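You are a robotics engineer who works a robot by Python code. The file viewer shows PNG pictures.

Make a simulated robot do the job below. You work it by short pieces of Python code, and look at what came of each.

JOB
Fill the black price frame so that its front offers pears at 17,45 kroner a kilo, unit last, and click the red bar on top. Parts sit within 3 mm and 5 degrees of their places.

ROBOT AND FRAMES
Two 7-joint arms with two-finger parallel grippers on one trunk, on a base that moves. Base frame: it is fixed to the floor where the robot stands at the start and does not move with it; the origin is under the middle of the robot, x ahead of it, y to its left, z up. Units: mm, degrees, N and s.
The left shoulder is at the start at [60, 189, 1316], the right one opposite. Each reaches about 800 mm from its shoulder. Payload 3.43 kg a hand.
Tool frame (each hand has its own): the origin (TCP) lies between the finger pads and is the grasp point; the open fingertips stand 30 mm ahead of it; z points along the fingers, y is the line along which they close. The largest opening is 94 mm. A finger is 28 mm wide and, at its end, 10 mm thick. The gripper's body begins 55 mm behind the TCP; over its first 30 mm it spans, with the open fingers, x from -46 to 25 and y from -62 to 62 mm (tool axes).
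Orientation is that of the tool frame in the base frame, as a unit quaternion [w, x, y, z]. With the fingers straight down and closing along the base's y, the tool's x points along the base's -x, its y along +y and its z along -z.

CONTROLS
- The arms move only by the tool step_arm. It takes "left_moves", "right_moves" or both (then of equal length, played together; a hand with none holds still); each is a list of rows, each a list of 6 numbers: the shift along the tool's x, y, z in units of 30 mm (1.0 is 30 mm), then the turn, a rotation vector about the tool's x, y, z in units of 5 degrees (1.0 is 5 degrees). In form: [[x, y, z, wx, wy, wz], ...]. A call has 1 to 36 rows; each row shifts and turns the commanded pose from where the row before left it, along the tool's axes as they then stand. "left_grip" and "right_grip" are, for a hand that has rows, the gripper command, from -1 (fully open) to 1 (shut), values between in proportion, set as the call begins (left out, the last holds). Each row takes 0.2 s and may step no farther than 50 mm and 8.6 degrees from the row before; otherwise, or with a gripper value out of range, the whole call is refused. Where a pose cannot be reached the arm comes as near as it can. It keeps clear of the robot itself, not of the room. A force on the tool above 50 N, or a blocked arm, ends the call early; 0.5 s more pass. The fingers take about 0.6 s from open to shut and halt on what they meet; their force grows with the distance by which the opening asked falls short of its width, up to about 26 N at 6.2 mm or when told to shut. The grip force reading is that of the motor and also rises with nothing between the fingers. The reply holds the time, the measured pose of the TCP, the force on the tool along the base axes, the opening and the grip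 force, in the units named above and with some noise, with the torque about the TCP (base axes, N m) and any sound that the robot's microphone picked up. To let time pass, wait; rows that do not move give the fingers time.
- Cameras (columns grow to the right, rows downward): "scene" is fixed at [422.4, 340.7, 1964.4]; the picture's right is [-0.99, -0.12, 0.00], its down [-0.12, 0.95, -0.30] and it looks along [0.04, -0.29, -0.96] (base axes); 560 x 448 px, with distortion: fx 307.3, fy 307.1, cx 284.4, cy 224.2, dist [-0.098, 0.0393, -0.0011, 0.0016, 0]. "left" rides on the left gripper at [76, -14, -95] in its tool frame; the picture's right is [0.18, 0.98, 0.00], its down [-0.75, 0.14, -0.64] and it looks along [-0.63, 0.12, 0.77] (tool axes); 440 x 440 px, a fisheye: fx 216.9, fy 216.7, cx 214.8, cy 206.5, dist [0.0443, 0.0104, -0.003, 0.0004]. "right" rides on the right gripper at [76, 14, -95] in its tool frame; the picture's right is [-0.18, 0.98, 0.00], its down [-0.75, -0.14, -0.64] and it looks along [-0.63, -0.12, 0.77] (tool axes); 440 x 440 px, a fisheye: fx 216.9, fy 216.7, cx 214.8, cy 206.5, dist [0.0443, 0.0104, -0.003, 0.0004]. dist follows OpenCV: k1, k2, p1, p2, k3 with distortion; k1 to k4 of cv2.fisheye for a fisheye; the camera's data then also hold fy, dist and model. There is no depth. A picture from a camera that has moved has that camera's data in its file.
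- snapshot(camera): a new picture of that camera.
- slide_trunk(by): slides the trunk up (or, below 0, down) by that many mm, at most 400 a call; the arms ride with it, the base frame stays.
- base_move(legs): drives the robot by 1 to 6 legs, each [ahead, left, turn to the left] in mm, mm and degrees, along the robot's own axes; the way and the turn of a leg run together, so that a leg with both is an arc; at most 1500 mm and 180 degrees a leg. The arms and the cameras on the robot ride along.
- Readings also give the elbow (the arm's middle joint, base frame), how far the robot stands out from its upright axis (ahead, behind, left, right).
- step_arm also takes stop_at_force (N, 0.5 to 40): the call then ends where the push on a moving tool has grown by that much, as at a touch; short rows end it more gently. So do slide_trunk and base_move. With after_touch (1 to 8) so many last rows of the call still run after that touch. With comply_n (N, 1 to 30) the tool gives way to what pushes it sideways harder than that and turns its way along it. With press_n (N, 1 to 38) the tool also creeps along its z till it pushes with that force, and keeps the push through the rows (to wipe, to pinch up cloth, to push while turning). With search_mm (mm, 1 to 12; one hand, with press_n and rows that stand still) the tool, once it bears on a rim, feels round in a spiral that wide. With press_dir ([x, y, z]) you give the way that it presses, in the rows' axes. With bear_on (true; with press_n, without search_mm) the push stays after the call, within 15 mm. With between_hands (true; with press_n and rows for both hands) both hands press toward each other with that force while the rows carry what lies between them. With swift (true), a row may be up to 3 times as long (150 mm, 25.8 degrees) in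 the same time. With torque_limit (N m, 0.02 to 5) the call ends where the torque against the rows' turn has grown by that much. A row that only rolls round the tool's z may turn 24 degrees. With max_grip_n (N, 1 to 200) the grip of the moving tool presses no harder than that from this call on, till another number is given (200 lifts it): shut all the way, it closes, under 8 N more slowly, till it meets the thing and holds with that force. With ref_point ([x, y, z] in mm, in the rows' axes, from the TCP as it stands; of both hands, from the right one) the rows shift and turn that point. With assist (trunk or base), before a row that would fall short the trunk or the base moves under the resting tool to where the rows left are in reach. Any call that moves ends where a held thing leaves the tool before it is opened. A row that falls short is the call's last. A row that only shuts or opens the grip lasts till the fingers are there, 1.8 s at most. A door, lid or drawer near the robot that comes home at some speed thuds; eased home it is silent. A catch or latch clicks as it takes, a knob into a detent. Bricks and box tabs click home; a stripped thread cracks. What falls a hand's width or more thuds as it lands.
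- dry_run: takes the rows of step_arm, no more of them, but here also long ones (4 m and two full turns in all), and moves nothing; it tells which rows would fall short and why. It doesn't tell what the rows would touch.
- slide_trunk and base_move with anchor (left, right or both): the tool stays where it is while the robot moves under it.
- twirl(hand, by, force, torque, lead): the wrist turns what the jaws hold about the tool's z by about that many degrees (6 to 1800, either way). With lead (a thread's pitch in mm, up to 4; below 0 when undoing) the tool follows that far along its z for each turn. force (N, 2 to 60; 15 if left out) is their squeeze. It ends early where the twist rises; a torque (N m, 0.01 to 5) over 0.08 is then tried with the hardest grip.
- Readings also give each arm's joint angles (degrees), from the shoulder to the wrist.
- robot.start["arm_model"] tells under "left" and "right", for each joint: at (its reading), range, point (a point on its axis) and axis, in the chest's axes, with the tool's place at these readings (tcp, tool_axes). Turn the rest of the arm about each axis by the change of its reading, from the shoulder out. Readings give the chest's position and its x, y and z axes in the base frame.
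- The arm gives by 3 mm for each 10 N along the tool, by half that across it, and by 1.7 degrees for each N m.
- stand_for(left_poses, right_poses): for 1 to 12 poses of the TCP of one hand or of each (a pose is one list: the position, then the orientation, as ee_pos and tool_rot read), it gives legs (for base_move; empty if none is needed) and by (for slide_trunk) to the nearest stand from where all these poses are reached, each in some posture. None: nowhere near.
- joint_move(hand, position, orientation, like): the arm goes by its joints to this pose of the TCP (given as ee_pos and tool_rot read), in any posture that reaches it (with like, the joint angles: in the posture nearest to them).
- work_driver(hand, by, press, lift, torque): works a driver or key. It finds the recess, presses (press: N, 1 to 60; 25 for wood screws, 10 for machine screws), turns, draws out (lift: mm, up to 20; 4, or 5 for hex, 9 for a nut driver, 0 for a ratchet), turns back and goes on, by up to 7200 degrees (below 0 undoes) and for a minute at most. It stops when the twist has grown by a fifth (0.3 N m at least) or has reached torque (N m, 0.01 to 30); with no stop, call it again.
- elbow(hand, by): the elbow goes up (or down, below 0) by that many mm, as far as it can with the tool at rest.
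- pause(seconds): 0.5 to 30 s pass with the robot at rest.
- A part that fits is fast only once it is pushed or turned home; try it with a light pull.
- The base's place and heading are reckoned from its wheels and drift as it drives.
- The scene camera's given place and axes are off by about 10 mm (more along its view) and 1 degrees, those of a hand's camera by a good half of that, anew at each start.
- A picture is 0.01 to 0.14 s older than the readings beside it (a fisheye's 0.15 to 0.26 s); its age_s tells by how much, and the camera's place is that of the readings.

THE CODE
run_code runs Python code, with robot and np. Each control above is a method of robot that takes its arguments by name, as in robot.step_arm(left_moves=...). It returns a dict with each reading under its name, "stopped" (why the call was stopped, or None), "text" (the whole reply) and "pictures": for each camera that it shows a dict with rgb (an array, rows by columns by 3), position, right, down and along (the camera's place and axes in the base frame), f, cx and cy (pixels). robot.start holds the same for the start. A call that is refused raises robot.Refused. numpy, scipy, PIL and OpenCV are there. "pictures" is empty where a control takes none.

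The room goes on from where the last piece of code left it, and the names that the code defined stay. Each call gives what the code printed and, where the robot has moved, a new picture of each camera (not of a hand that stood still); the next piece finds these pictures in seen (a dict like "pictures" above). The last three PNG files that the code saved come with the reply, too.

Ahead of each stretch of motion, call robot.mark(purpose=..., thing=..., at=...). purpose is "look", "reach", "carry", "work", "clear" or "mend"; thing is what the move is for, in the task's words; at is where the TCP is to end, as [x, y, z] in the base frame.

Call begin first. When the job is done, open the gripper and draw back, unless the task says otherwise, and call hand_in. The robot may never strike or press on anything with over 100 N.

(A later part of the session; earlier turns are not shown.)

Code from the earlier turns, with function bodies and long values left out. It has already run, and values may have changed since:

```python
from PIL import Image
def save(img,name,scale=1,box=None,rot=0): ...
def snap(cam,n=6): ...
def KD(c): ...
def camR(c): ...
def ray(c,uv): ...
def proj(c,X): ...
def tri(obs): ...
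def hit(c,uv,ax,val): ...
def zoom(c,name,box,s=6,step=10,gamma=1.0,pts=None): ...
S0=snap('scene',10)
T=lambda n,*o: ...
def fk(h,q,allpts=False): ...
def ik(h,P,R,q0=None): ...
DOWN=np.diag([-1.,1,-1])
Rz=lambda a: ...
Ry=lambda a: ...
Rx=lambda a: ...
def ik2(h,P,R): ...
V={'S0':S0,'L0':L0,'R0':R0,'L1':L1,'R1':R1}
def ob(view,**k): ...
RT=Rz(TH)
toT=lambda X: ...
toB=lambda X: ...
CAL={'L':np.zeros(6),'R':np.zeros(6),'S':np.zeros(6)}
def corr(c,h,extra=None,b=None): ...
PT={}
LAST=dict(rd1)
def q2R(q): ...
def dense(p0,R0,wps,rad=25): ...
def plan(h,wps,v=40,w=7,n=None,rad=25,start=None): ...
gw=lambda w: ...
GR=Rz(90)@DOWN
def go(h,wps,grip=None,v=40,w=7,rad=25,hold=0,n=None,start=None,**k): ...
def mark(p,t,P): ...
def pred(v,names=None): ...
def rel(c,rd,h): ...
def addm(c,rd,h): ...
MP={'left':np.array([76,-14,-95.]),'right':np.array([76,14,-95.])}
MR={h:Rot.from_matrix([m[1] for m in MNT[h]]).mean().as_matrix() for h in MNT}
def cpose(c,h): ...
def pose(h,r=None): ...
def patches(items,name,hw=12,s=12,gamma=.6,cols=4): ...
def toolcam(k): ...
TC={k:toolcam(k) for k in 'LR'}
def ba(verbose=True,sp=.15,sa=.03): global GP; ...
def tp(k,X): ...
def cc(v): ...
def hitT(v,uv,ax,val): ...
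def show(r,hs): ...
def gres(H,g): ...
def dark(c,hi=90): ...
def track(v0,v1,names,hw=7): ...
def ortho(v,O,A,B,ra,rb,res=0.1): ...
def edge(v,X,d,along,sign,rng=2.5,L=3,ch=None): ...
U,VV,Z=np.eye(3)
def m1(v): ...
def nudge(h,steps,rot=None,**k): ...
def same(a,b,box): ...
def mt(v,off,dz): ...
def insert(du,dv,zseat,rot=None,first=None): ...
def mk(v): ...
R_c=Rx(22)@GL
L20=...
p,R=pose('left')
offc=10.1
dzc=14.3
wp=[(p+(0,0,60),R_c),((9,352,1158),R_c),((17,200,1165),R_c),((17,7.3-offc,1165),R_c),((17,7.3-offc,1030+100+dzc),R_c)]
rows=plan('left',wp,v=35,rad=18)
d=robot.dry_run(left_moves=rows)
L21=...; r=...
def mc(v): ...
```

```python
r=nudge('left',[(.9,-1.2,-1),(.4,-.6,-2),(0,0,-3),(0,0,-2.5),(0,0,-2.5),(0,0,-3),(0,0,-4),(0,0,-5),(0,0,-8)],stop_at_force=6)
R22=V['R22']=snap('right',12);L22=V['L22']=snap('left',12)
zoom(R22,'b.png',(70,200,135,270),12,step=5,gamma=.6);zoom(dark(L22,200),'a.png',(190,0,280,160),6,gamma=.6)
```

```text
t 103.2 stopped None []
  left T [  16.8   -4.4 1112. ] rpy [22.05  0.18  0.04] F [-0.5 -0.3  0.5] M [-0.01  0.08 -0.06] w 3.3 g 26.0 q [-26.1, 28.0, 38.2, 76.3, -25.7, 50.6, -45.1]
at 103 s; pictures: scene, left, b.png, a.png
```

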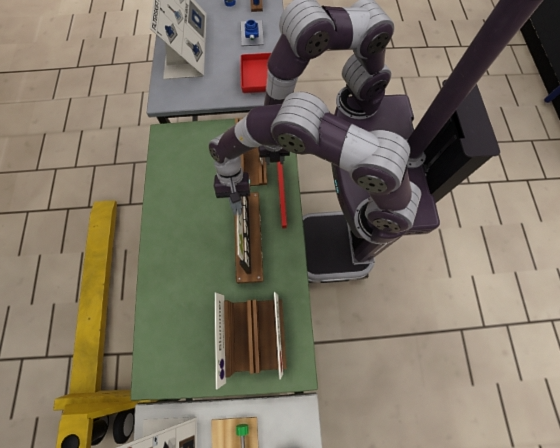

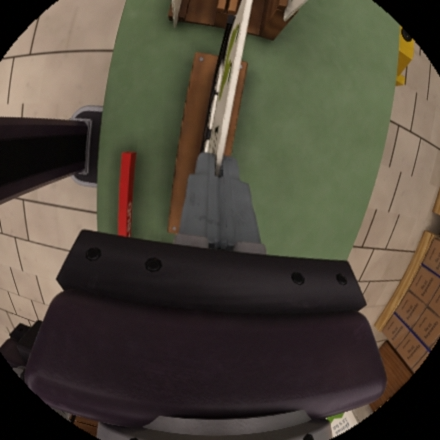

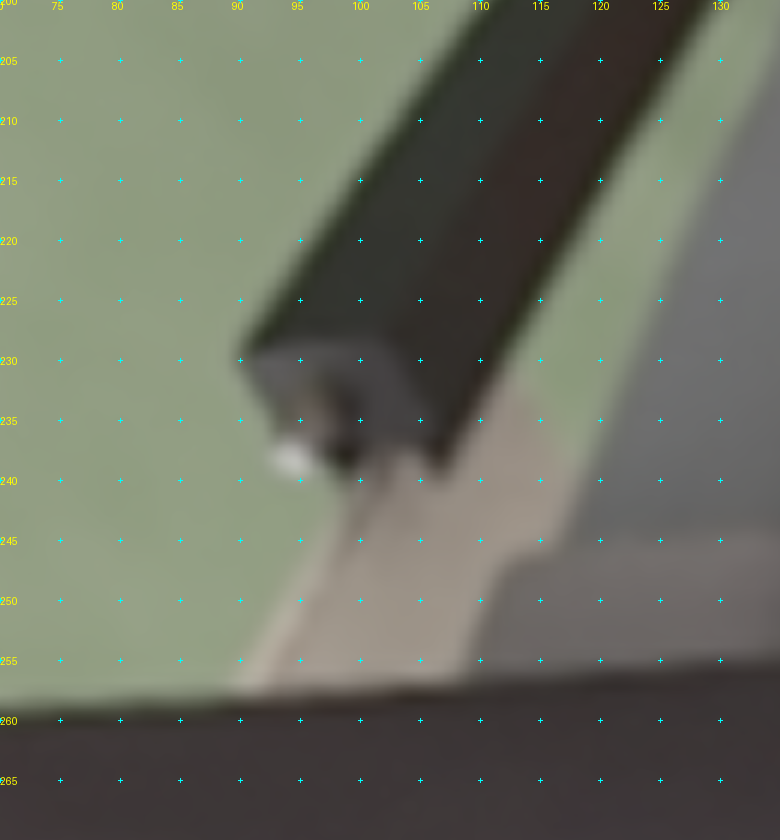

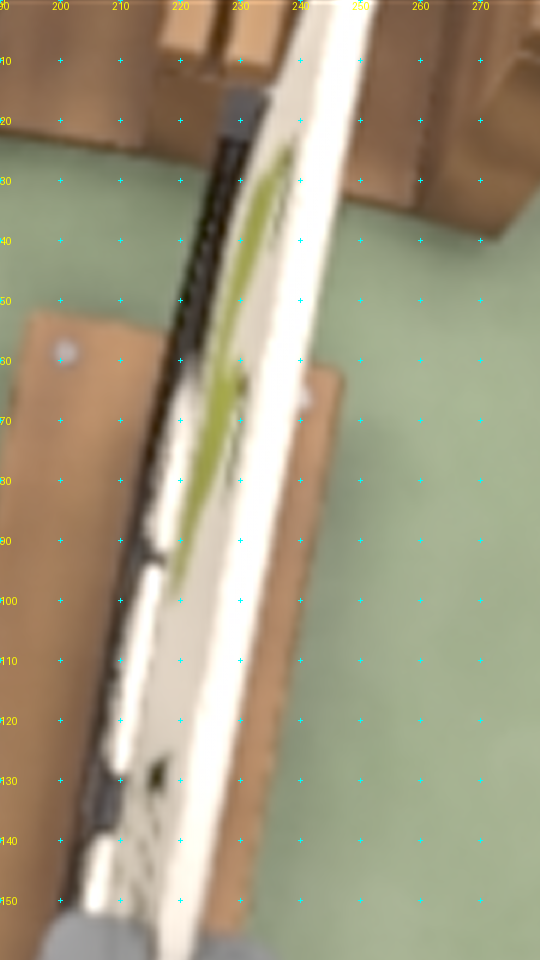

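```python
r=nudge('left',[(-.1,0,-18)]*4+[(0,0,-4),(0,0,-3)]+[(0,0,-2)]*5,stop_at_force=7)
R22=V['R22']=snap('right',12);L22=V['L22']=snap('left',12)
zoom(R22,'b.png',(70,150,170,270),8,step=5,gamma=.6);zoom(dark(L22,200),'a.png',(190,0,280,160),6,gamma=.6)
```

```text
t 107.5 stopped stopped in row 8 (left hand): the force on the tool changed by as much as was asked; the commanded pose now lies on the row's line, as far along as the tool got ["stopped in row 8 (left hand): the force on the tool changed by as much as was asked; the commanded pose now lies on the row's line, as far along as the tool got"]
  left T [  15.2   -4.7 1032.7] rpy [21.98  0.27 -0.03] F [-2.5  0.8  0. ] M [-0.03  0.07 -0.03] w 3.3 g 26.1 q [-26.0, 38.7, 40.8, 70.7, -28.8, 43.8, -40.5]
at 107 s; pictures: scene, left, b.png, a.png
```

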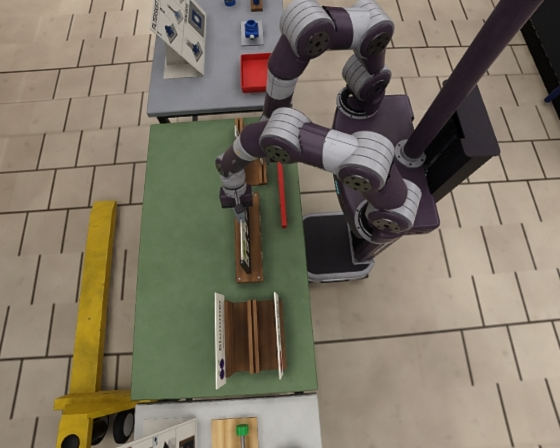

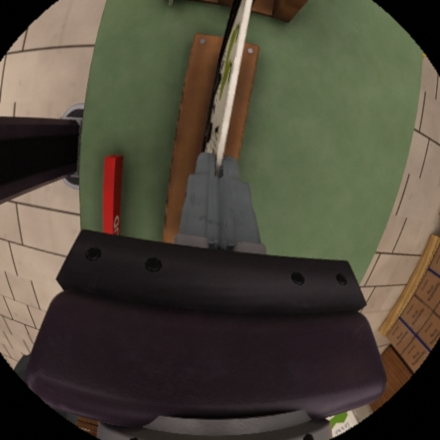

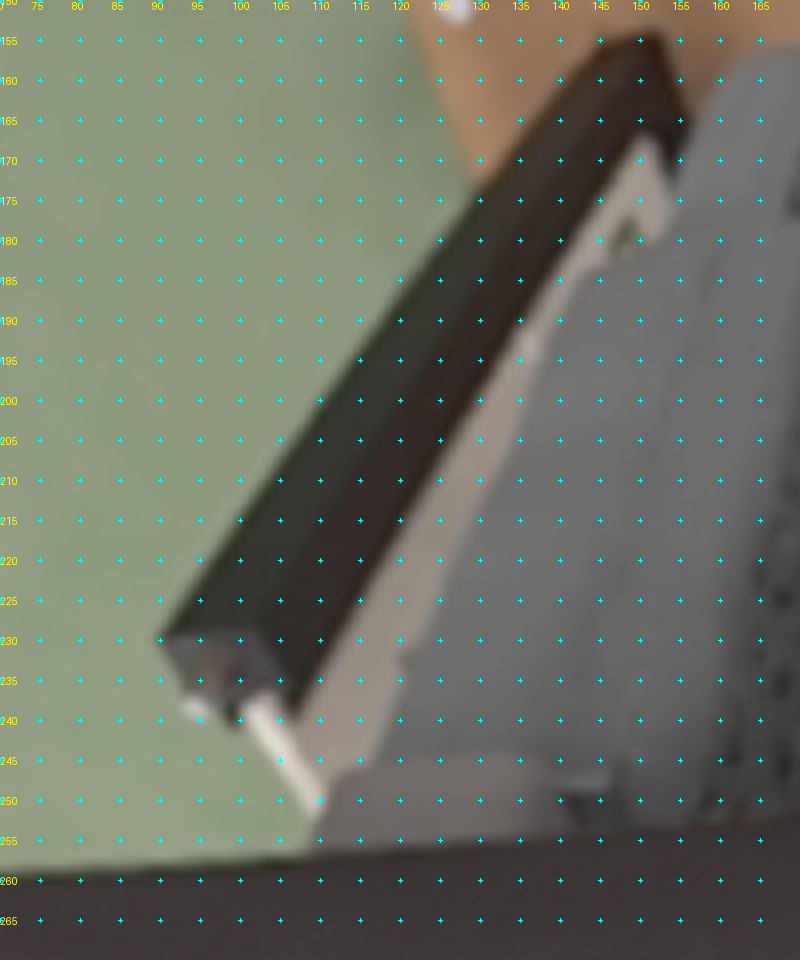

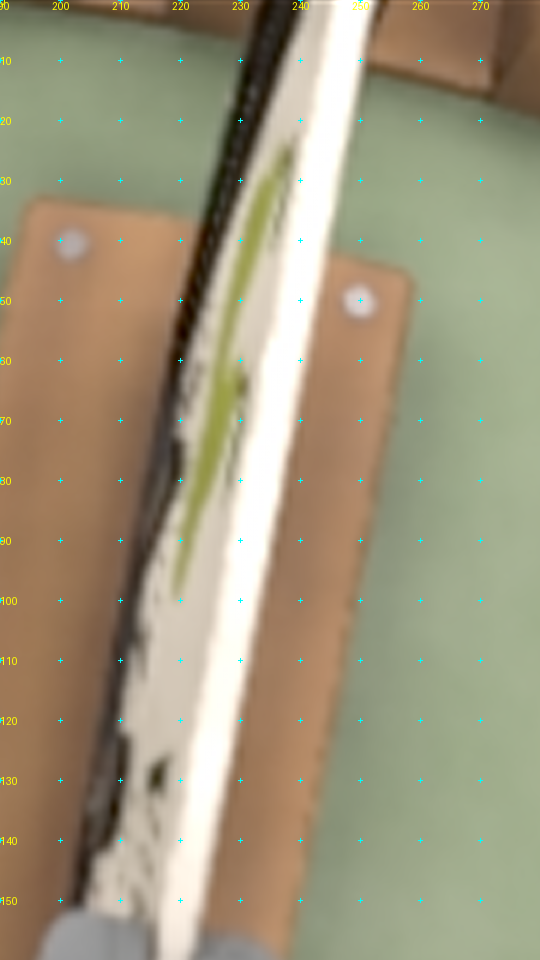

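```python
def simview(h,P,R,pts):
    k=h[0].upper();q=dict(TC[k]);Rb=RT@R;q['position']=toB(P)+Rb@MP[h];q['right'],q['down'],q['along']=(Rb@MR[h]).T
    return toT(q['position']).round(0),proj(corr(q,CAL[k]),toB(np.array(pts,float))).round(0).tolist()
pts=[(17,153,1020),(8,162,1065),(17,-138,1020),(17,153,836),(17,-138,836)]
for Pq,ps,ph in [((-130,200,1040),-55,45),((-130,200,1060),-50,55),((-130,210,1080),-50,60),((-130,185,1010),-70,40)]:
    Rq=Rz(ps)@Ry(-ph)@DOWN;print(Pq,ps,ph,*simview('left',Pq,Rq,pts),ik('left',np.array(Pq)-toT(LAST['chest position']),Rq,LAST['left_joint angles']))
it=[]
for vv in ['R14','R17','R18','R20','R11','R16']:
    for n in ['bFR','bFL']:
        uv=proj(cc(vv),(PT[n]+PT[n.replace('F','B')])/2)[0]
        if 0<uv[1]<225 and not(vv=='R20' and n=='bFL'): it.append((V[vv],uv));print(vv,n,uv.round(1))
patches(it,'a.png',hw=16,s=10,gamma=.8)
```

```text
(-130, 200, 1040) -55 45 [-211.  291. 1053.] [[278.0, 205.0], [276.0, 243.0], [161.0, 203.0], [284.0, 81.0], [175.0, 127.0]] (array([  53.9,   39.7,   34. ,  114.2, -101. ,  -42.9,  -10.9]), np.float64(0.0))
(-130, 200, 1060) -50 55 [-219.  284. 1052.] [[273.0, 170.0], [270.0, 207.0], [152.0, 164.0], [286.0, 46.0], [167.0, 86.0]] (array([  59.7,   39.5,   36.9,  112.5, -103.4,  -52.4,  -10.7]), np.float64(0.0))
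(-130, 210, 1080) -50 60 [-218.  293. 1062.] [[271.0, 145.0], [268.0, 181.0], [153.0, 141.0], [287.0, 22.0], [168.0, 64.0]] (array([  62.7,   39.1,   35.8,  111.2, -109.2,  -57.7,   -6.7]), np.float64(0.0))
(-130, 185, 1010) -70 40 [-184.  292. 1034.] [[318.0, 240.0], [316.0, 284.0], [203.0, 237.0], [315.0, 99.0], [213.0, 158.0]] (array([  46.3,   45.6,   30.6,  110.7, -108.4,  -37.3,  -10.2]), np.float64(0.0))
R14 bFL [323.4 164.6]
R17 bFR [281.  20.]
R17 bFL [306.4 181.7]
R18 bFR [287.9   2. ]
R18 bFL [317.7 192.8]
R20 bFR [209.7  14.2]
R11 bFR [368.2  35.6]
R16 bFR [362.5 139. ]
at 107 s; pictures: a.png
```

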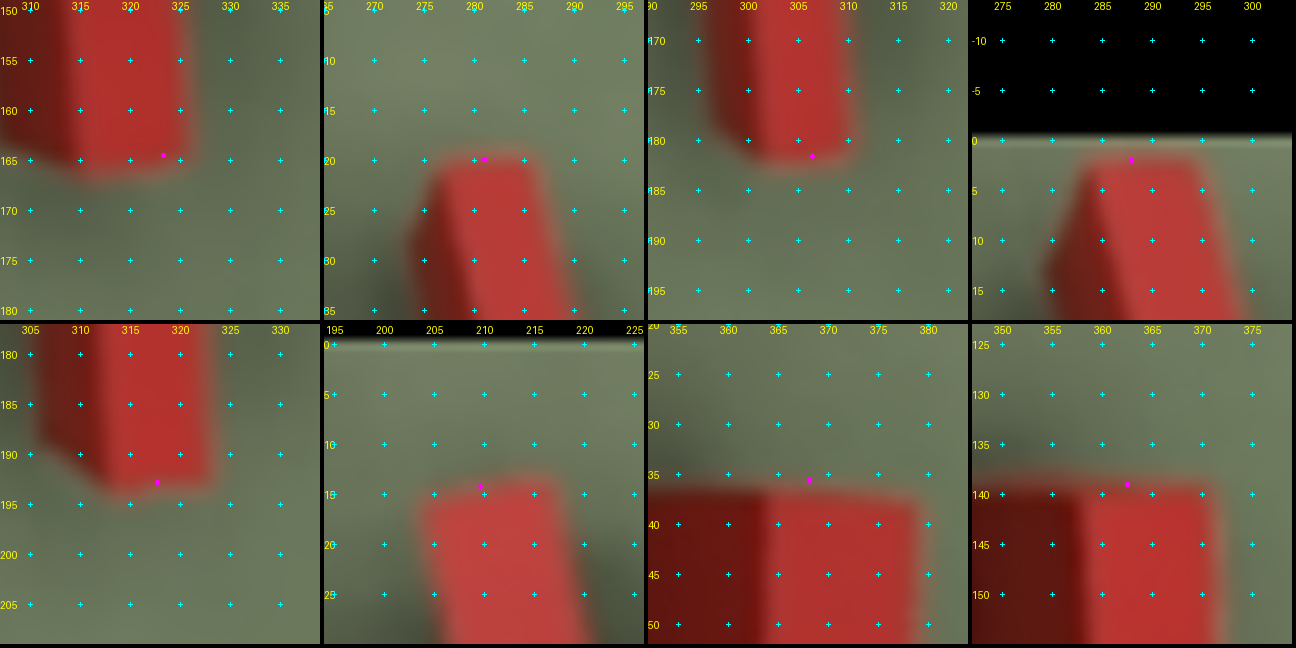

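```python
Pq=(-128,185,1085);Rq=Rz(-68)@Ry(-40)@DOWN
print(simview('left',Pq,Rq,pts))
p,R=pose('left')
pl=[(p+(0,0,55),R),((-70,90,1105),Rx(-8)@Rz(-80)@DOWN),(Pq,Rq)]
pr=[((-127.5,-174,920),GR),((-127.5,-174,844),GR)]
n=max(len(plan('right',pr,v=35)),len(plan('left',pl,v=35)));rr=plan('right',pr,n=n);rl=plan('left',pl,n=n)
d=robot.dry_run(left_moves=rl,right_moves=rr);print(n,d['text'])
```

```text
(array([-186.,  290., 1109.]), [[315.0, 175.0], [317.0, 211.0], [201.0, 202.0], [306.0, 62.0], [211.0, 130.0]])
13 every row is in reach
at 107 s; pictures: scene
```

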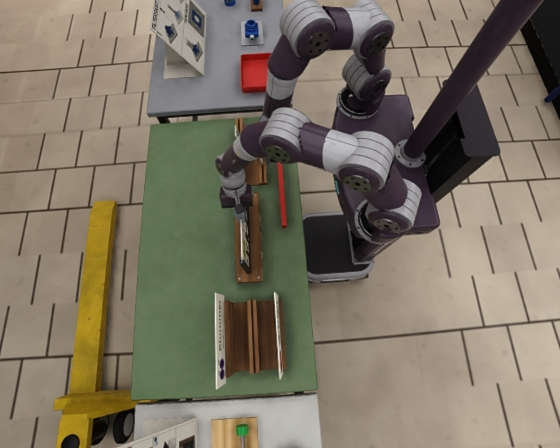

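```python
mark('clear','pears name card',Pq)
r=robot.step_arm(left_moves=[[0]*6],left_grip=gw(38));show(r,['left'])
p,R=pose('left')
pl=[(p+(0,0,55),R),((-70,90,1105),Rx(-8)@Rz(-80)@DOWN),(Pq,Rq)]
pr=[((-114,-178,1020),GR),((-127.5,-174,920),GR),((-127.5,-174,844),GR)]
n=max(len(plan('right',pr,v=35)),len(plan('left',pl,v=35)));rr=plan('right',pr,n=n);rl=plan('left',pl,n=n)
d=robot.dry_run(left_moves=rl,right_moves=rr);print(n,d['text'])
if 'every row' in d['text']:
    mark('reach','red bar',pr[-1][0])
    r=robot.step_arm(left_moves=rl,right_moves=rr,right_grip=gw(46));show(r,['right','left'])
    R23=V['R23']=snap('right',12);L23=V['L23']=snap('left',16)
    zoom(L23,'a.png',(180,30,360,230),6,gamma=.7)
    v='R23';print('bar top back',[(y,edge(v,(-118,y,833),U,VV,-1,ch=(1,-1,0),rng=4)) for y in (-300,-270,-240,-210,-180,-160)])
    print('bar top front',[(y,edge(v,(-137,y,833),U,VV,1,ch=(1,0,0),rng=3)) for y in (-300,-270,-240,-210)])
```

```text
t 108.2 stopped None []
  left T [  14.    -2.6 1033.4] rpy [22.4   0.3  -0.22] F [-1.1  1.  -0.6] M [-0.02  0.01  0.04] w 38.2 g 0.0 q [-26.1, 38.8, 40.9, 70.6, -29.3, 44.0, -40.0]
13 every row is in reach
t 111.3 stopped None []
  right T [-128.7 -173.5  845. ] rpy [-0.32  0.07 -0.21] F [-0.3  0.2  0. ] M [-0.02 -0.01 -0.01] w 45.9 g 0.1 q [-22.2, 42.0, 81.3, 56.1, -18.5, 0.8, -49.2]
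  left T [-126.1  184.5 1083.3] rpy [-40.54  -0.36  22.06] F [-0.6  0.4 -0.1] M [-0.02 -0.03  0.02] w 38.2 g 0.0 q [46.8, 0.4, 72.5, 90.3, 51.5, 49.4, -160.3]
bar top back [(-300, (-122.0, 0)), (-270, (-118.5, 72)), (-240, (-118.5, 68)), (-210, (-118.5, 63)), (-180, (-118.45, 50)), (-160, (-118.6, 39))]
bar top front [(-300, (-140.0, 0)), (-270, (-134.75, 23)), (-240, (-136.75, 40)), (-210, (-136.95, 41))]
at 111 s; pictures: scene, right, left, a.png
```

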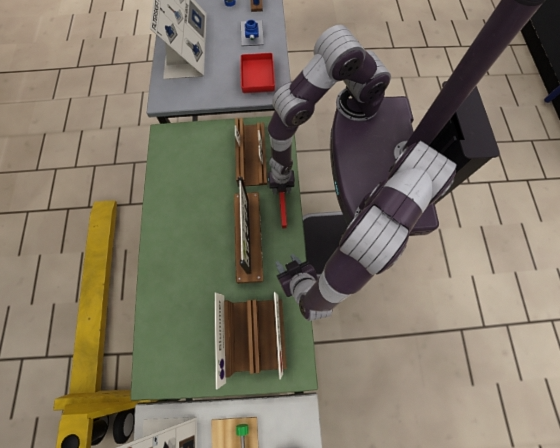

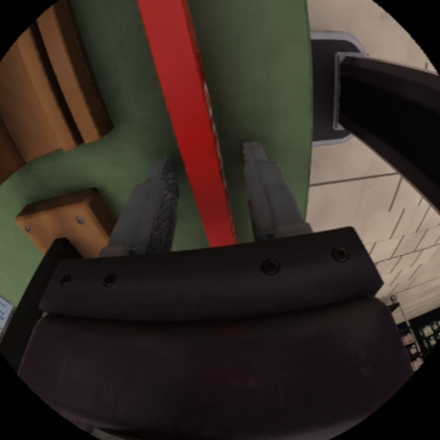

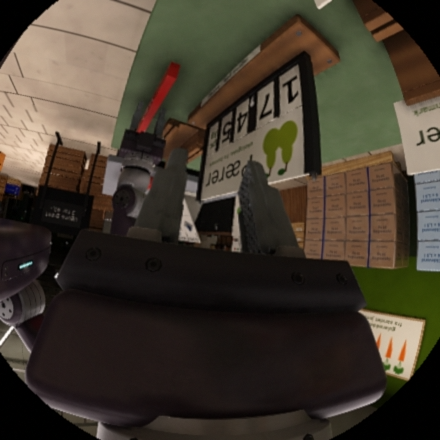

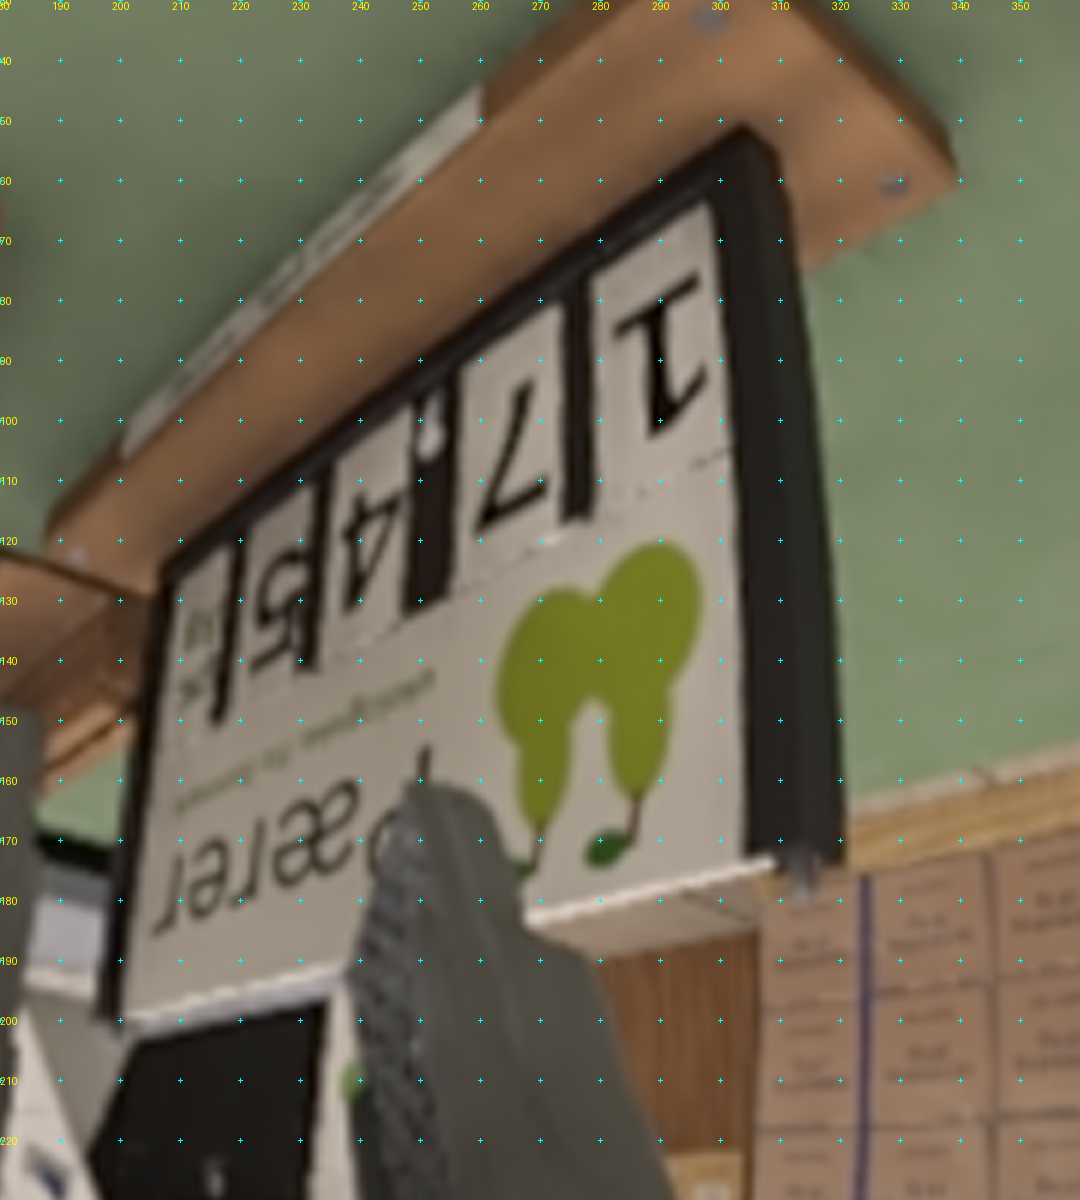

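```python
r=nudge('right',[(.9,-.3,-1.5)]+[(0,0,0)]*3,rot=(.15,0,.15),right_grip=1)
p,R=pose('right');R24=V['R24']=snap('right',12)
wp=[(p+(0,0,70),GR),((-98,-110,1092),GR),((17,7.3,1100),GR),((17,7.3,1081),GR)]
rows=plan('right',wp,v=35);d=robot.dry_run(right_moves=rows);print(len(rows),d['text'])
if 'every row' in d['text'] and 14<r['right_width']<20 and r['right_finger_force']>20:
    mark('carry','red bar',(17,7.3,1066))
    r=go('right',wp,v=35)
    R25=V['R25']=snap('right',20);L25=V['L25']=snap('left',24)
    zoom(L25,'a.png',(285,160,340,235),13,step=5,gamma=.6)
    zoom(L25,'b.png',(180,180,235,240),13,step=5,gamma=.6)
    zoom(R25,'c.png',(140,0,260,180),6,gamma=.6)
```

```text
t 112.2 stopped None []
  right T [-126.2 -173.7  843.9] rpy [ 0.09  0.05 -0.1 ] F [0.2 0.2 2.4] M [-0.18  0.    0.02] w 17.3 g 25.4 q [-21.7, 43.5, 78.6, 58.5, -18.6, -0.5, -49.8]
15 every row is in reach
t 115.7 stopped None []
  right T [  14.5    8.  1078.4] rpy [ 0.09  0.06 -0.1 ] F [-0.1  0.2 -0.1] M [-0.02  0.05  0.04] w 17.3 g 25.8 q [-36.0, 58.5, -9.2, 93.2, 0.3, 37.5, -54.3]
at 116 s; pictures: scene, right, a.png, b.png, c.png
```

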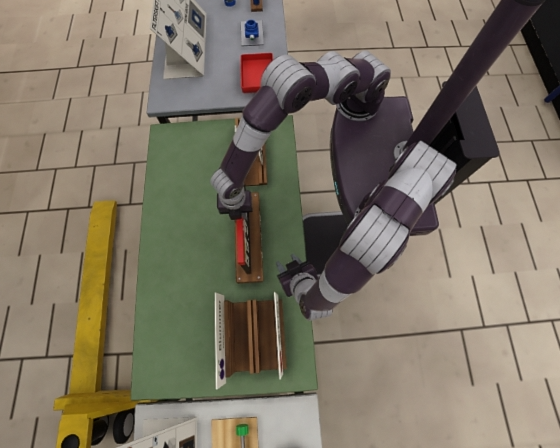

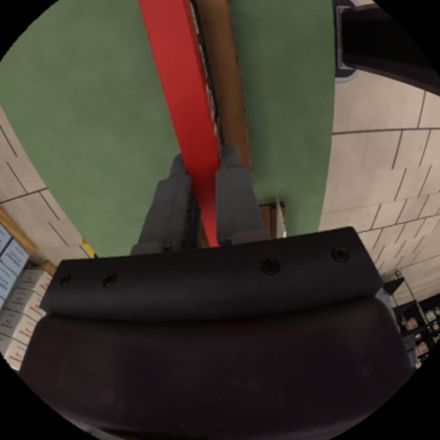

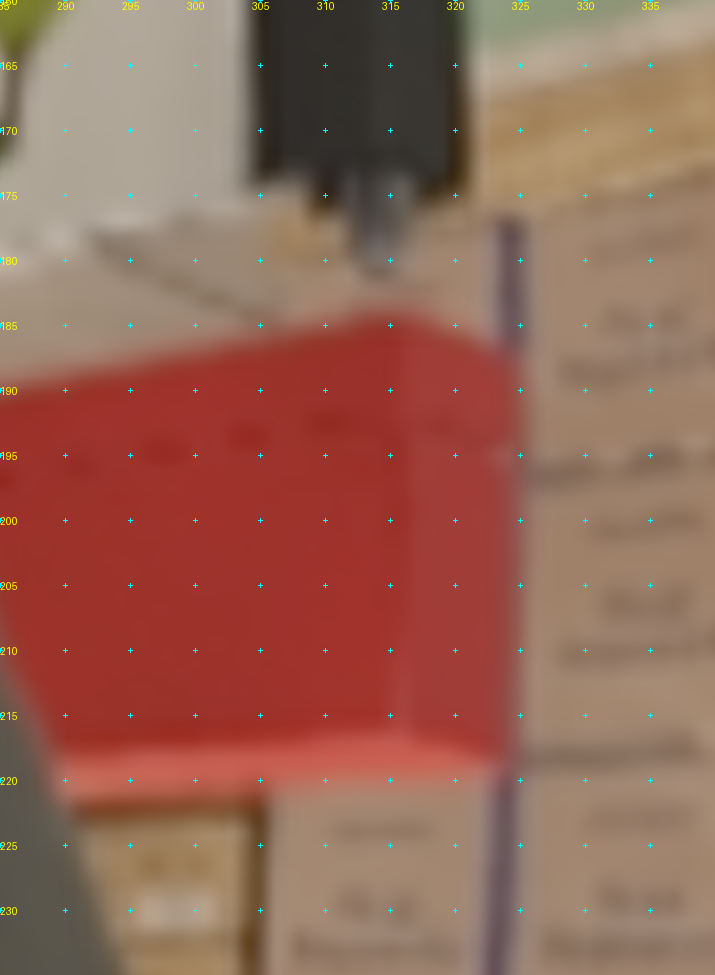

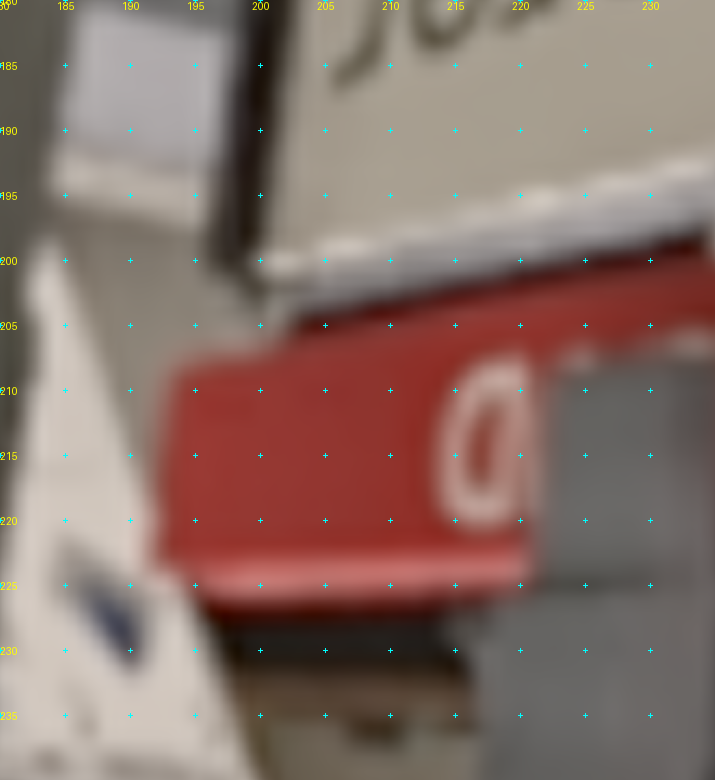

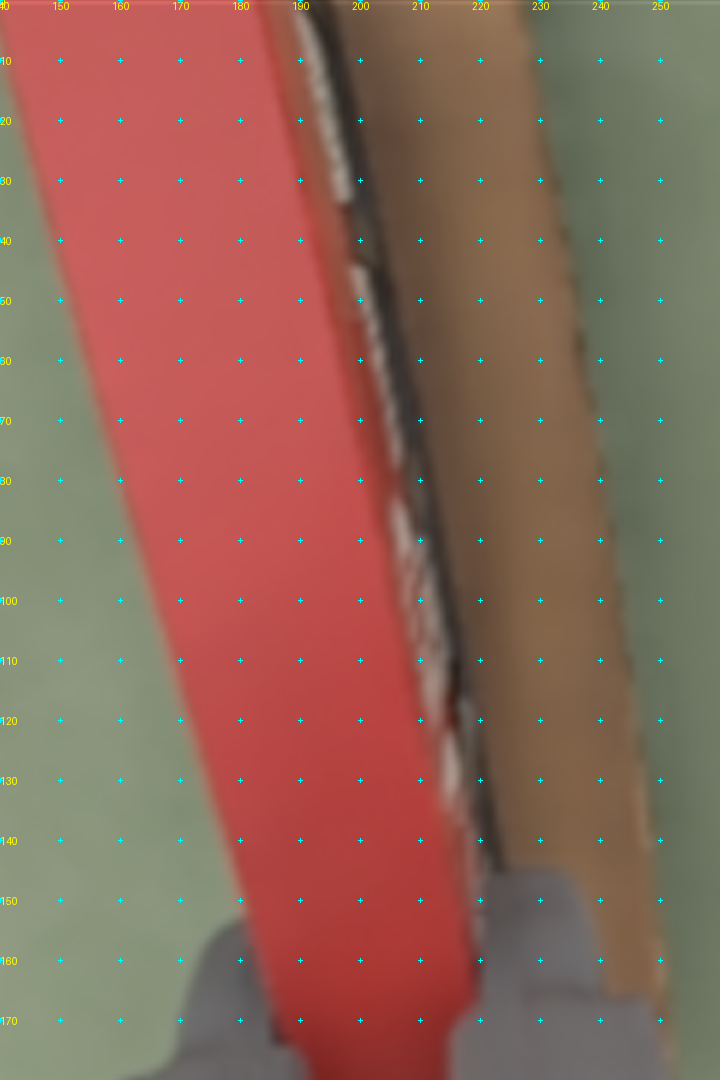

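```python
def mb(v):
    p,R=cpose(V[v],'right');zt=p[2]-10.7;print(p.round(1))
    print('bar top back',[(y,edge(v,(p[0]+9,p[1]+y,zt),U,VV,-1,ch=(1,-1,0))) for y in (-85,-65,-45,-25,-5)])
    print('bar top front',[(y,edge(v,(p[0]-9,p[1]+y,zt),U,VV,1,ch=(1,0,0))) for y in (-85,-70,-55)])
    print('rail front bottom',[(y,edge(v,(9,y,824.2),U,VV,-1,ch=(1,0,0),rng=3)) for y in (-120,-90,-60,-30,0,30,60,90,120)])
    print('base front',[(y,edge(v,(-28,y,823),U,VV,1,ch=(1,-1,0),rng=4)) for y in (-120,-90,-60,-30,0,30,60,90,120)])
mb('R25')
print('ref R17 base',[(y,edge('R17',(-28,y,823),U,VV,1,ch=(1,-1,0),rng=4)[0],edge('R17',(63,y,823),U,VV,-1,ch=(1,-1,0),rng=4)[0]) for y in (-160,-150,-140)])
print('ref R12 base',[(y,edge('R12',(-28,y,823),U,VV,1,ch=(1,-1,0),rng=4)[0],edge('R12',(63,y,823),U,VV,-1,ch=(1,-1,0),rng=4)[0]) for y in (-120,-90,-60,-30,0,30)])
def ml(v,zb):
    print('post front-left edge',[edge(v,(9,158,z),VV,Z,1,rng=4) for z in (990,1000,1010)],'back-left',[edge(v,(25,158,z),VV,Z,1,rng=4) for z in (990,1000,1010)])
    print('bar front-left edge',[edge(v,(8,162,zb+z),VV,Z,1,rng=4,ch=(0,1,1)) for z in (8,18,28)],'back-left',[edge(v,(26,162,zb+z),VV,Z,1,rng=4) for z in (8,18,28)])
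    print('post front-right',[edge(v,(9,-143,z),VV,Z,-1,rng=6) for z in (990,1000,1010)],'bar front-right',[edge(v,(8,-148,zb+z),VV,Z,-1,rng=8) for z in (8,18,28)])
    print('bar bottom front z',[(y,edge(v,(8,y,zb),Z,VV,1,rng=4,ch=(1,-1,0))) for y in (150,120,-130)],'card top z',[(y,edge(v,(19,y,1017),Z,VV,-1,rng=4)) for y in (120,90,-110)])
ml('L25',1033)
```

```text
[  14.5    8.  1078.4]
bar top back [(-85, (23.84, 78)), (-65, (23.89, 76)), (-45, (23.94, 69)), (-25, (23.99, 60)), (-5, (23.04, 25))]
bar top front [(-85, (5.79, 39)), (-70, (5.69, 44)), (-55, (3.24, 54))]
rail front bottom [(-120, (7.55, 11)), (-90, (7.55, 7)), (-60, (8.25, 8)), (-30, (7.75, 8)), (0, (8.0, 9)), (30, (10.0, 7)), (60, (8.3, 10)), (90, (8.45, 7)), (120, (7.85, 1))]
base front [(-120, (-32.0, 4)), (-90, (-32.0, 4)), (-60, (-32.0, 4)), (-30, (-32.0, 4)), (0, (-32.0, 4)), (30, (-32.0, 4)), (60, (-32.0, 4)), (90, (-32.0, 4)), (120, (-32.0, 5))]
ref R17 base [(-160, -32.0, 66.95), (-150, -32.0, 66.95), (-140, -32.0, 66.95)]
ref R12 base [(-120, -32.0, 66.95), (-90, -32.0, 66.95), (-60, -32.0, 66.95), (-30, -32.0, 66.95), (0, -32.0, 66.95), (30, -31.8, 66.95)]
post front-left edge [(156.6, 2), (156.4, 2), (156.3, 2)] back-left [(156.0, 33), (156.15, 29), (156.5, 41)]
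bar front-left edge [(159.8, 5), (160.75, 8), (160.4, 4)] back-left [(161.45, 12), (161.05, 13), (161.1, 16)]
post front-right [(-148.95, 11), (-149.0, 7), (-149.0, 7)] bar front-right [(-152.3, 3), (-156.0, 4), (-155.05, 9)]
bar bottom front z [(150, (1034.3, 15)), (120, (1034.2, 16)), (-130, (1034.05, 10))] card top z [(120, (1016.55, 25)), (90, (1018.5, 21)), (-110, (1017.45, 19))]
at 116 s; pictures: none, as the robot has not moved
```

```python
for vv in ('R25','R12'):
    ys=np.array([-120,-90,-60,-30,0,30,60,90,120]);e=np.array([edge(vv,(-34,y,823),U,VV,1,ch=(1,-1,0),rng=4)[0] for y in ys]);print(vv,e,np.polyfit(ys,e,1))
print([edge('R12',(68,y,823),U,VV,-1,ch=(1,-1,0),rng=4)[0] for y in (-120,-90,-60,-30,0,30,60)])
```

```text
R25 [-34.55 -34.25 -34.4  -34.25 -33.95 -33.8  -33.95 -34.05 -33.55] [  0.00330556 -34.08333333]
R12 [-32.25 -32.45 -32.3  -32.25 -32.1  -31.8  -31.65 -31.7  -31.45] [  0.004      -31.99444444]
[67.7, 67.95, 68.05, 68.2, 68.25, 68.4, 69.85]
at 116 s; pictures: none, as the robot has not moved
```

```python
r=nudge('right',[(1.2,-1.0,-1)]+[(0,0,-2)]*8,stop_at_force=5)
L26=V['L26']=snap('left',16);ml('L26',pose('right')[0][2]-44.4)
zoom(L26,'a.png',(180,150,340,235),8,gamma=.6)
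```

```text
t 118.2 stopped stopped in row 9 (right hand): the force on the tool changed by as much as was asked; the commanded pose now lies on the row's line, as far along as the tool got ['heard: snap', "stopped in row 9 (right hand): the force on the tool changed by as much as was asked; the commanded pose now lies on the row's line, as far along as the tool got"]
  right T [  16.8    7.1 1065.3] rpy [ 0.18  0.01 -0.02] F [-4.   0.4 -1.8] M [ 0.1  -0.09 -0.27] w 17.3 g 26.1 q [-35.9, 60.1, -8.6, 92.2, 0.2, 36.1, -54.4]
post front-left edge [(157.15, 2), (156.85, 2), (157.05, 2)] back-left [(157.15, 29), (156.65, 27), (156.7, 36)]
bar front-left edge [(160.9, 5), (160.85, 5), (160.1, 9)] back-left [(161.3, 12), (161.65, 12), (161.3, 11)]
post front-right [(-148.9, 11), (-146.0, 10), (-149.0, 8)] bar front-right [(-153.7, 2), (-150.75, 4), (-156.0, 3)]
bar bottom front z [(150, (1018.94, 20)), (120, (1019.59, 17)), (-130, (1017.59, 9))] card top z [(120, (1014.6, 18)), (90, (1014.4, 17)), (-110, (1014.35, 11))]
at 118 s; pictures: scene, right, a.png
```

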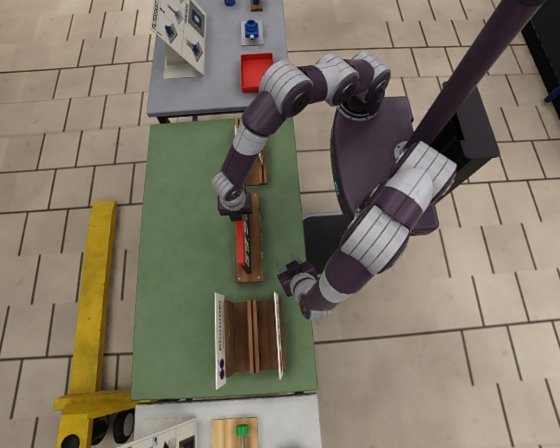

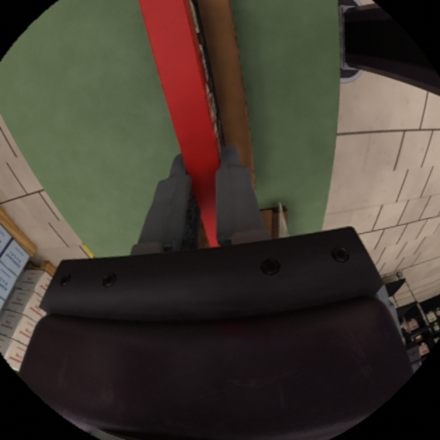

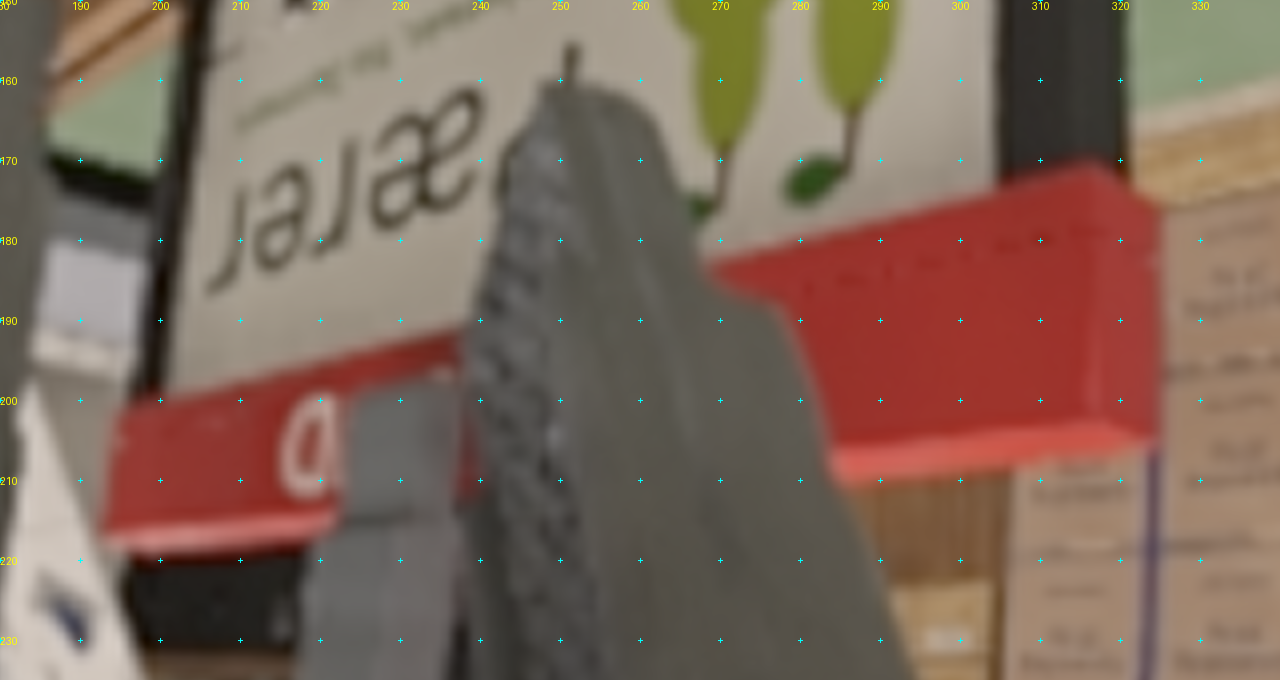

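```python
mark('work','red bar',(17,7,1064))
r=nudge('right',[(-.6,0,-1.5),(0,0,-1.5),(0,0,-1.5),(0,0,-1.5),(0,0,0),(0,0,0)],rot=(0,0,-.25),stop_at_force=22)
La=V['La']=snap('left',12)
fz=LAST['right_ft_force'][2];up=max(fz,0)*0.3+2.0
r=nudge('right',[(0,0,up/3)]*3+[(0,0,0)]*2)
Lb=V['Lb']=snap('left',12)
for vv in('L26','La','Lb'):
    print(vv,'bar bottom',[edge(vv,(8,y,1019),Z,VV,1,rng=4,ch=(1,-1,0))[0] for y in (135,110,-100,-120)],'pear foot',edge(vv,(15,118,935),Z,VV,-1,rng=8,ch=(0,0,1))[0])
zoom(Lb,'a.png',(180,150,340,235),8,gamma=.6)
```

```text
t 119.6 stopped None []
  right T [  16.8    7.1 1065.3] rpy [ 0.17 -0.02 -0.05] F [-0.3 -1.9 12.1] M [-0.05  0.07 -0.03] w 17.3 g 25.6 q [-35.9, 60.3, -8.5, 91.9, 0.1, 36.3, -54.2]
t 120.7 stopped None []
  right T [  16.8    7.1 1065.3] rpy [ 0.17 -0.   -0.05] F [-0.8 -0.4 -0.3] M [ 0.08 -0.06 -0.01] w 17.3 g 25.7 q [-36.0, 59.9, -8.4, 92.3, 0.1, 36.1, -54.2]
L26 bar bottom [1019.55, 1019.4, 1019.05, 1018.25] pear foot 933.7
La bar bottom [1019.25, 1019.25, 1018.85, 1018.15] pear foot 933.4
Lb bar bottom [1019.5, 1019.35, 1018.8, 1018.15] pear foot 933.55
at 121 s; pictures: scene, a.png
```

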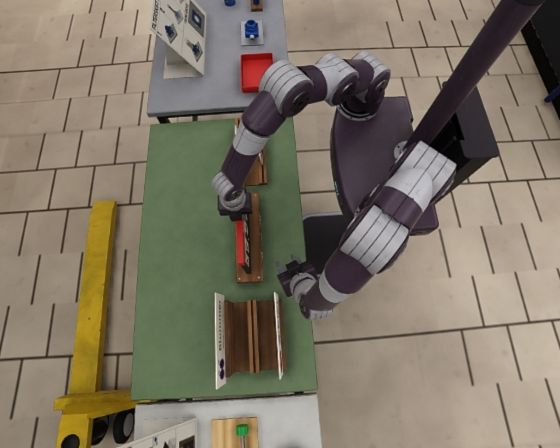

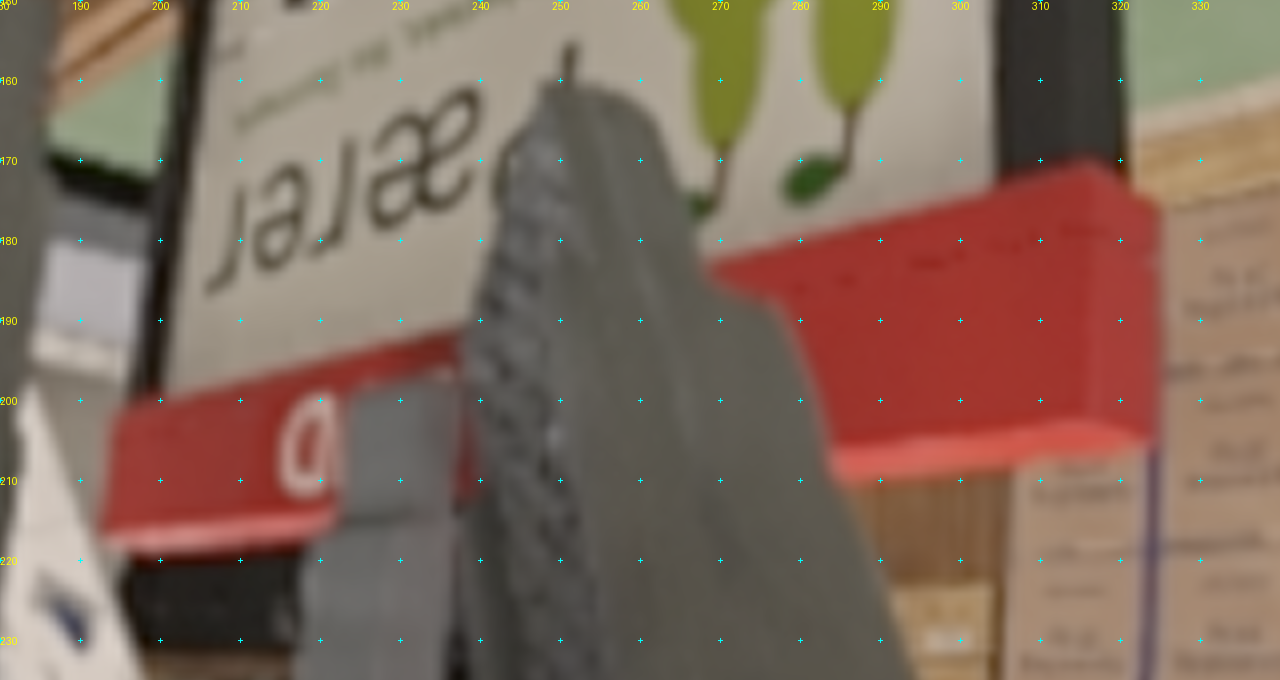

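```python
r=nudge('right',[(0,0,.8)]*3+[(0,0,0)]*2)
Lb=V['Lb']=snap('left',12)
for vv in('Lb',):
    print(vv,'bar bottom',[edge(vv,(8,y,1019),Z,VV,1,rng=4,ch=(1,-1,0))[0] for y in (135,110,-100,-120)],'pear foot',edge(vv,(15,118,935),Z,VV,-1,rng=8,ch=(0,0,1))[0])
```

```text
t 121.8 stopped None []
  right T [  16.8    7.1 1065.3] rpy [ 0.17  0.01 -0.05] F [-0.4  0.1 -9.3] M [ 0.06 -0.06 -0.01] w 17.3 g 26.1 q [-36.0, 59.7, -8.3, 92.6, 0.1, 35.9, -54.2]
Lb bar bottom [1020.7, 1020.55, 1020.1, 1019.35] pear foot 934.35
at 122 s; pictures: scene
```

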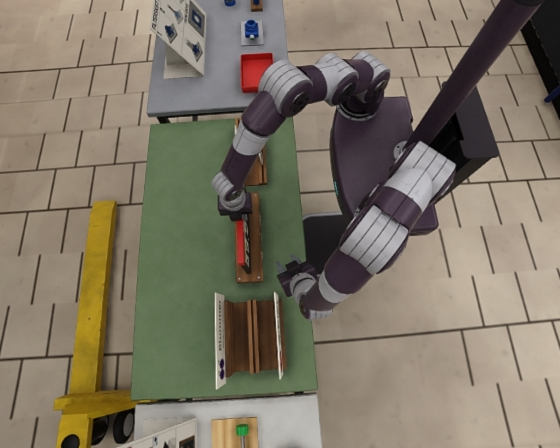

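```python
mark('clear','red bar',(-130,-170,1170))
r=nudge('right',[(0,0,-2.4),(0,0,0),(0,0,0)],right_grip=gw(60))
p,R=pose('right')
wp=[(p+(0,0,55),GR),((-130,-170,1170),GR)]
r=go('right',wp,v=35,grip=94)
Lf=V['Lf']=snap('left',16);Rf=V['Rf']=snap('right',16);Sf=snap('scene',8)
im=ortho('Lf',(12,0,0),-VV,-Z,(-190,180),(-1075,-810),res=.33);Image.fromarray(np.clip(255*(np.clip(im,0,255)/255)**.7,0,255).astype(np.uint8)).save('a.png')
zoom(Rf,'b.png',(70,120,230,260),7,gamma=.6)
save(np.concatenate([S0['rgb'][90:410,190:330],Sf['rgb'][90:410,190:330]],1),'c.png',4)
```

```text
t 122.6 stopped None []
  right T [  16.9    7.  1066.1] rpy [ 0.11 -0.25 -0.12] F [-0.1  0.3 -0.3] M [ 0.01  0.02 -0.01] w 60.2 g 0.1 q [-35.9, 59.8, -8.3, 92.4, 0.1, 35.9, -54.2]
t 125.2 stopped None []
  right T [-130.9 -170.4 1170.6] rpy [-0.14  0.25 -0.07] F [-0.4 -0.1  0.2] M [0.03 0.01 0.03] w 93.9 g 0.0 q [-22.9, 16.5, -0.3, 141.7, -0.1, 22.4, -67.0]
at 125 s; pictures: scene, right, a.png, b.png, c.png
```

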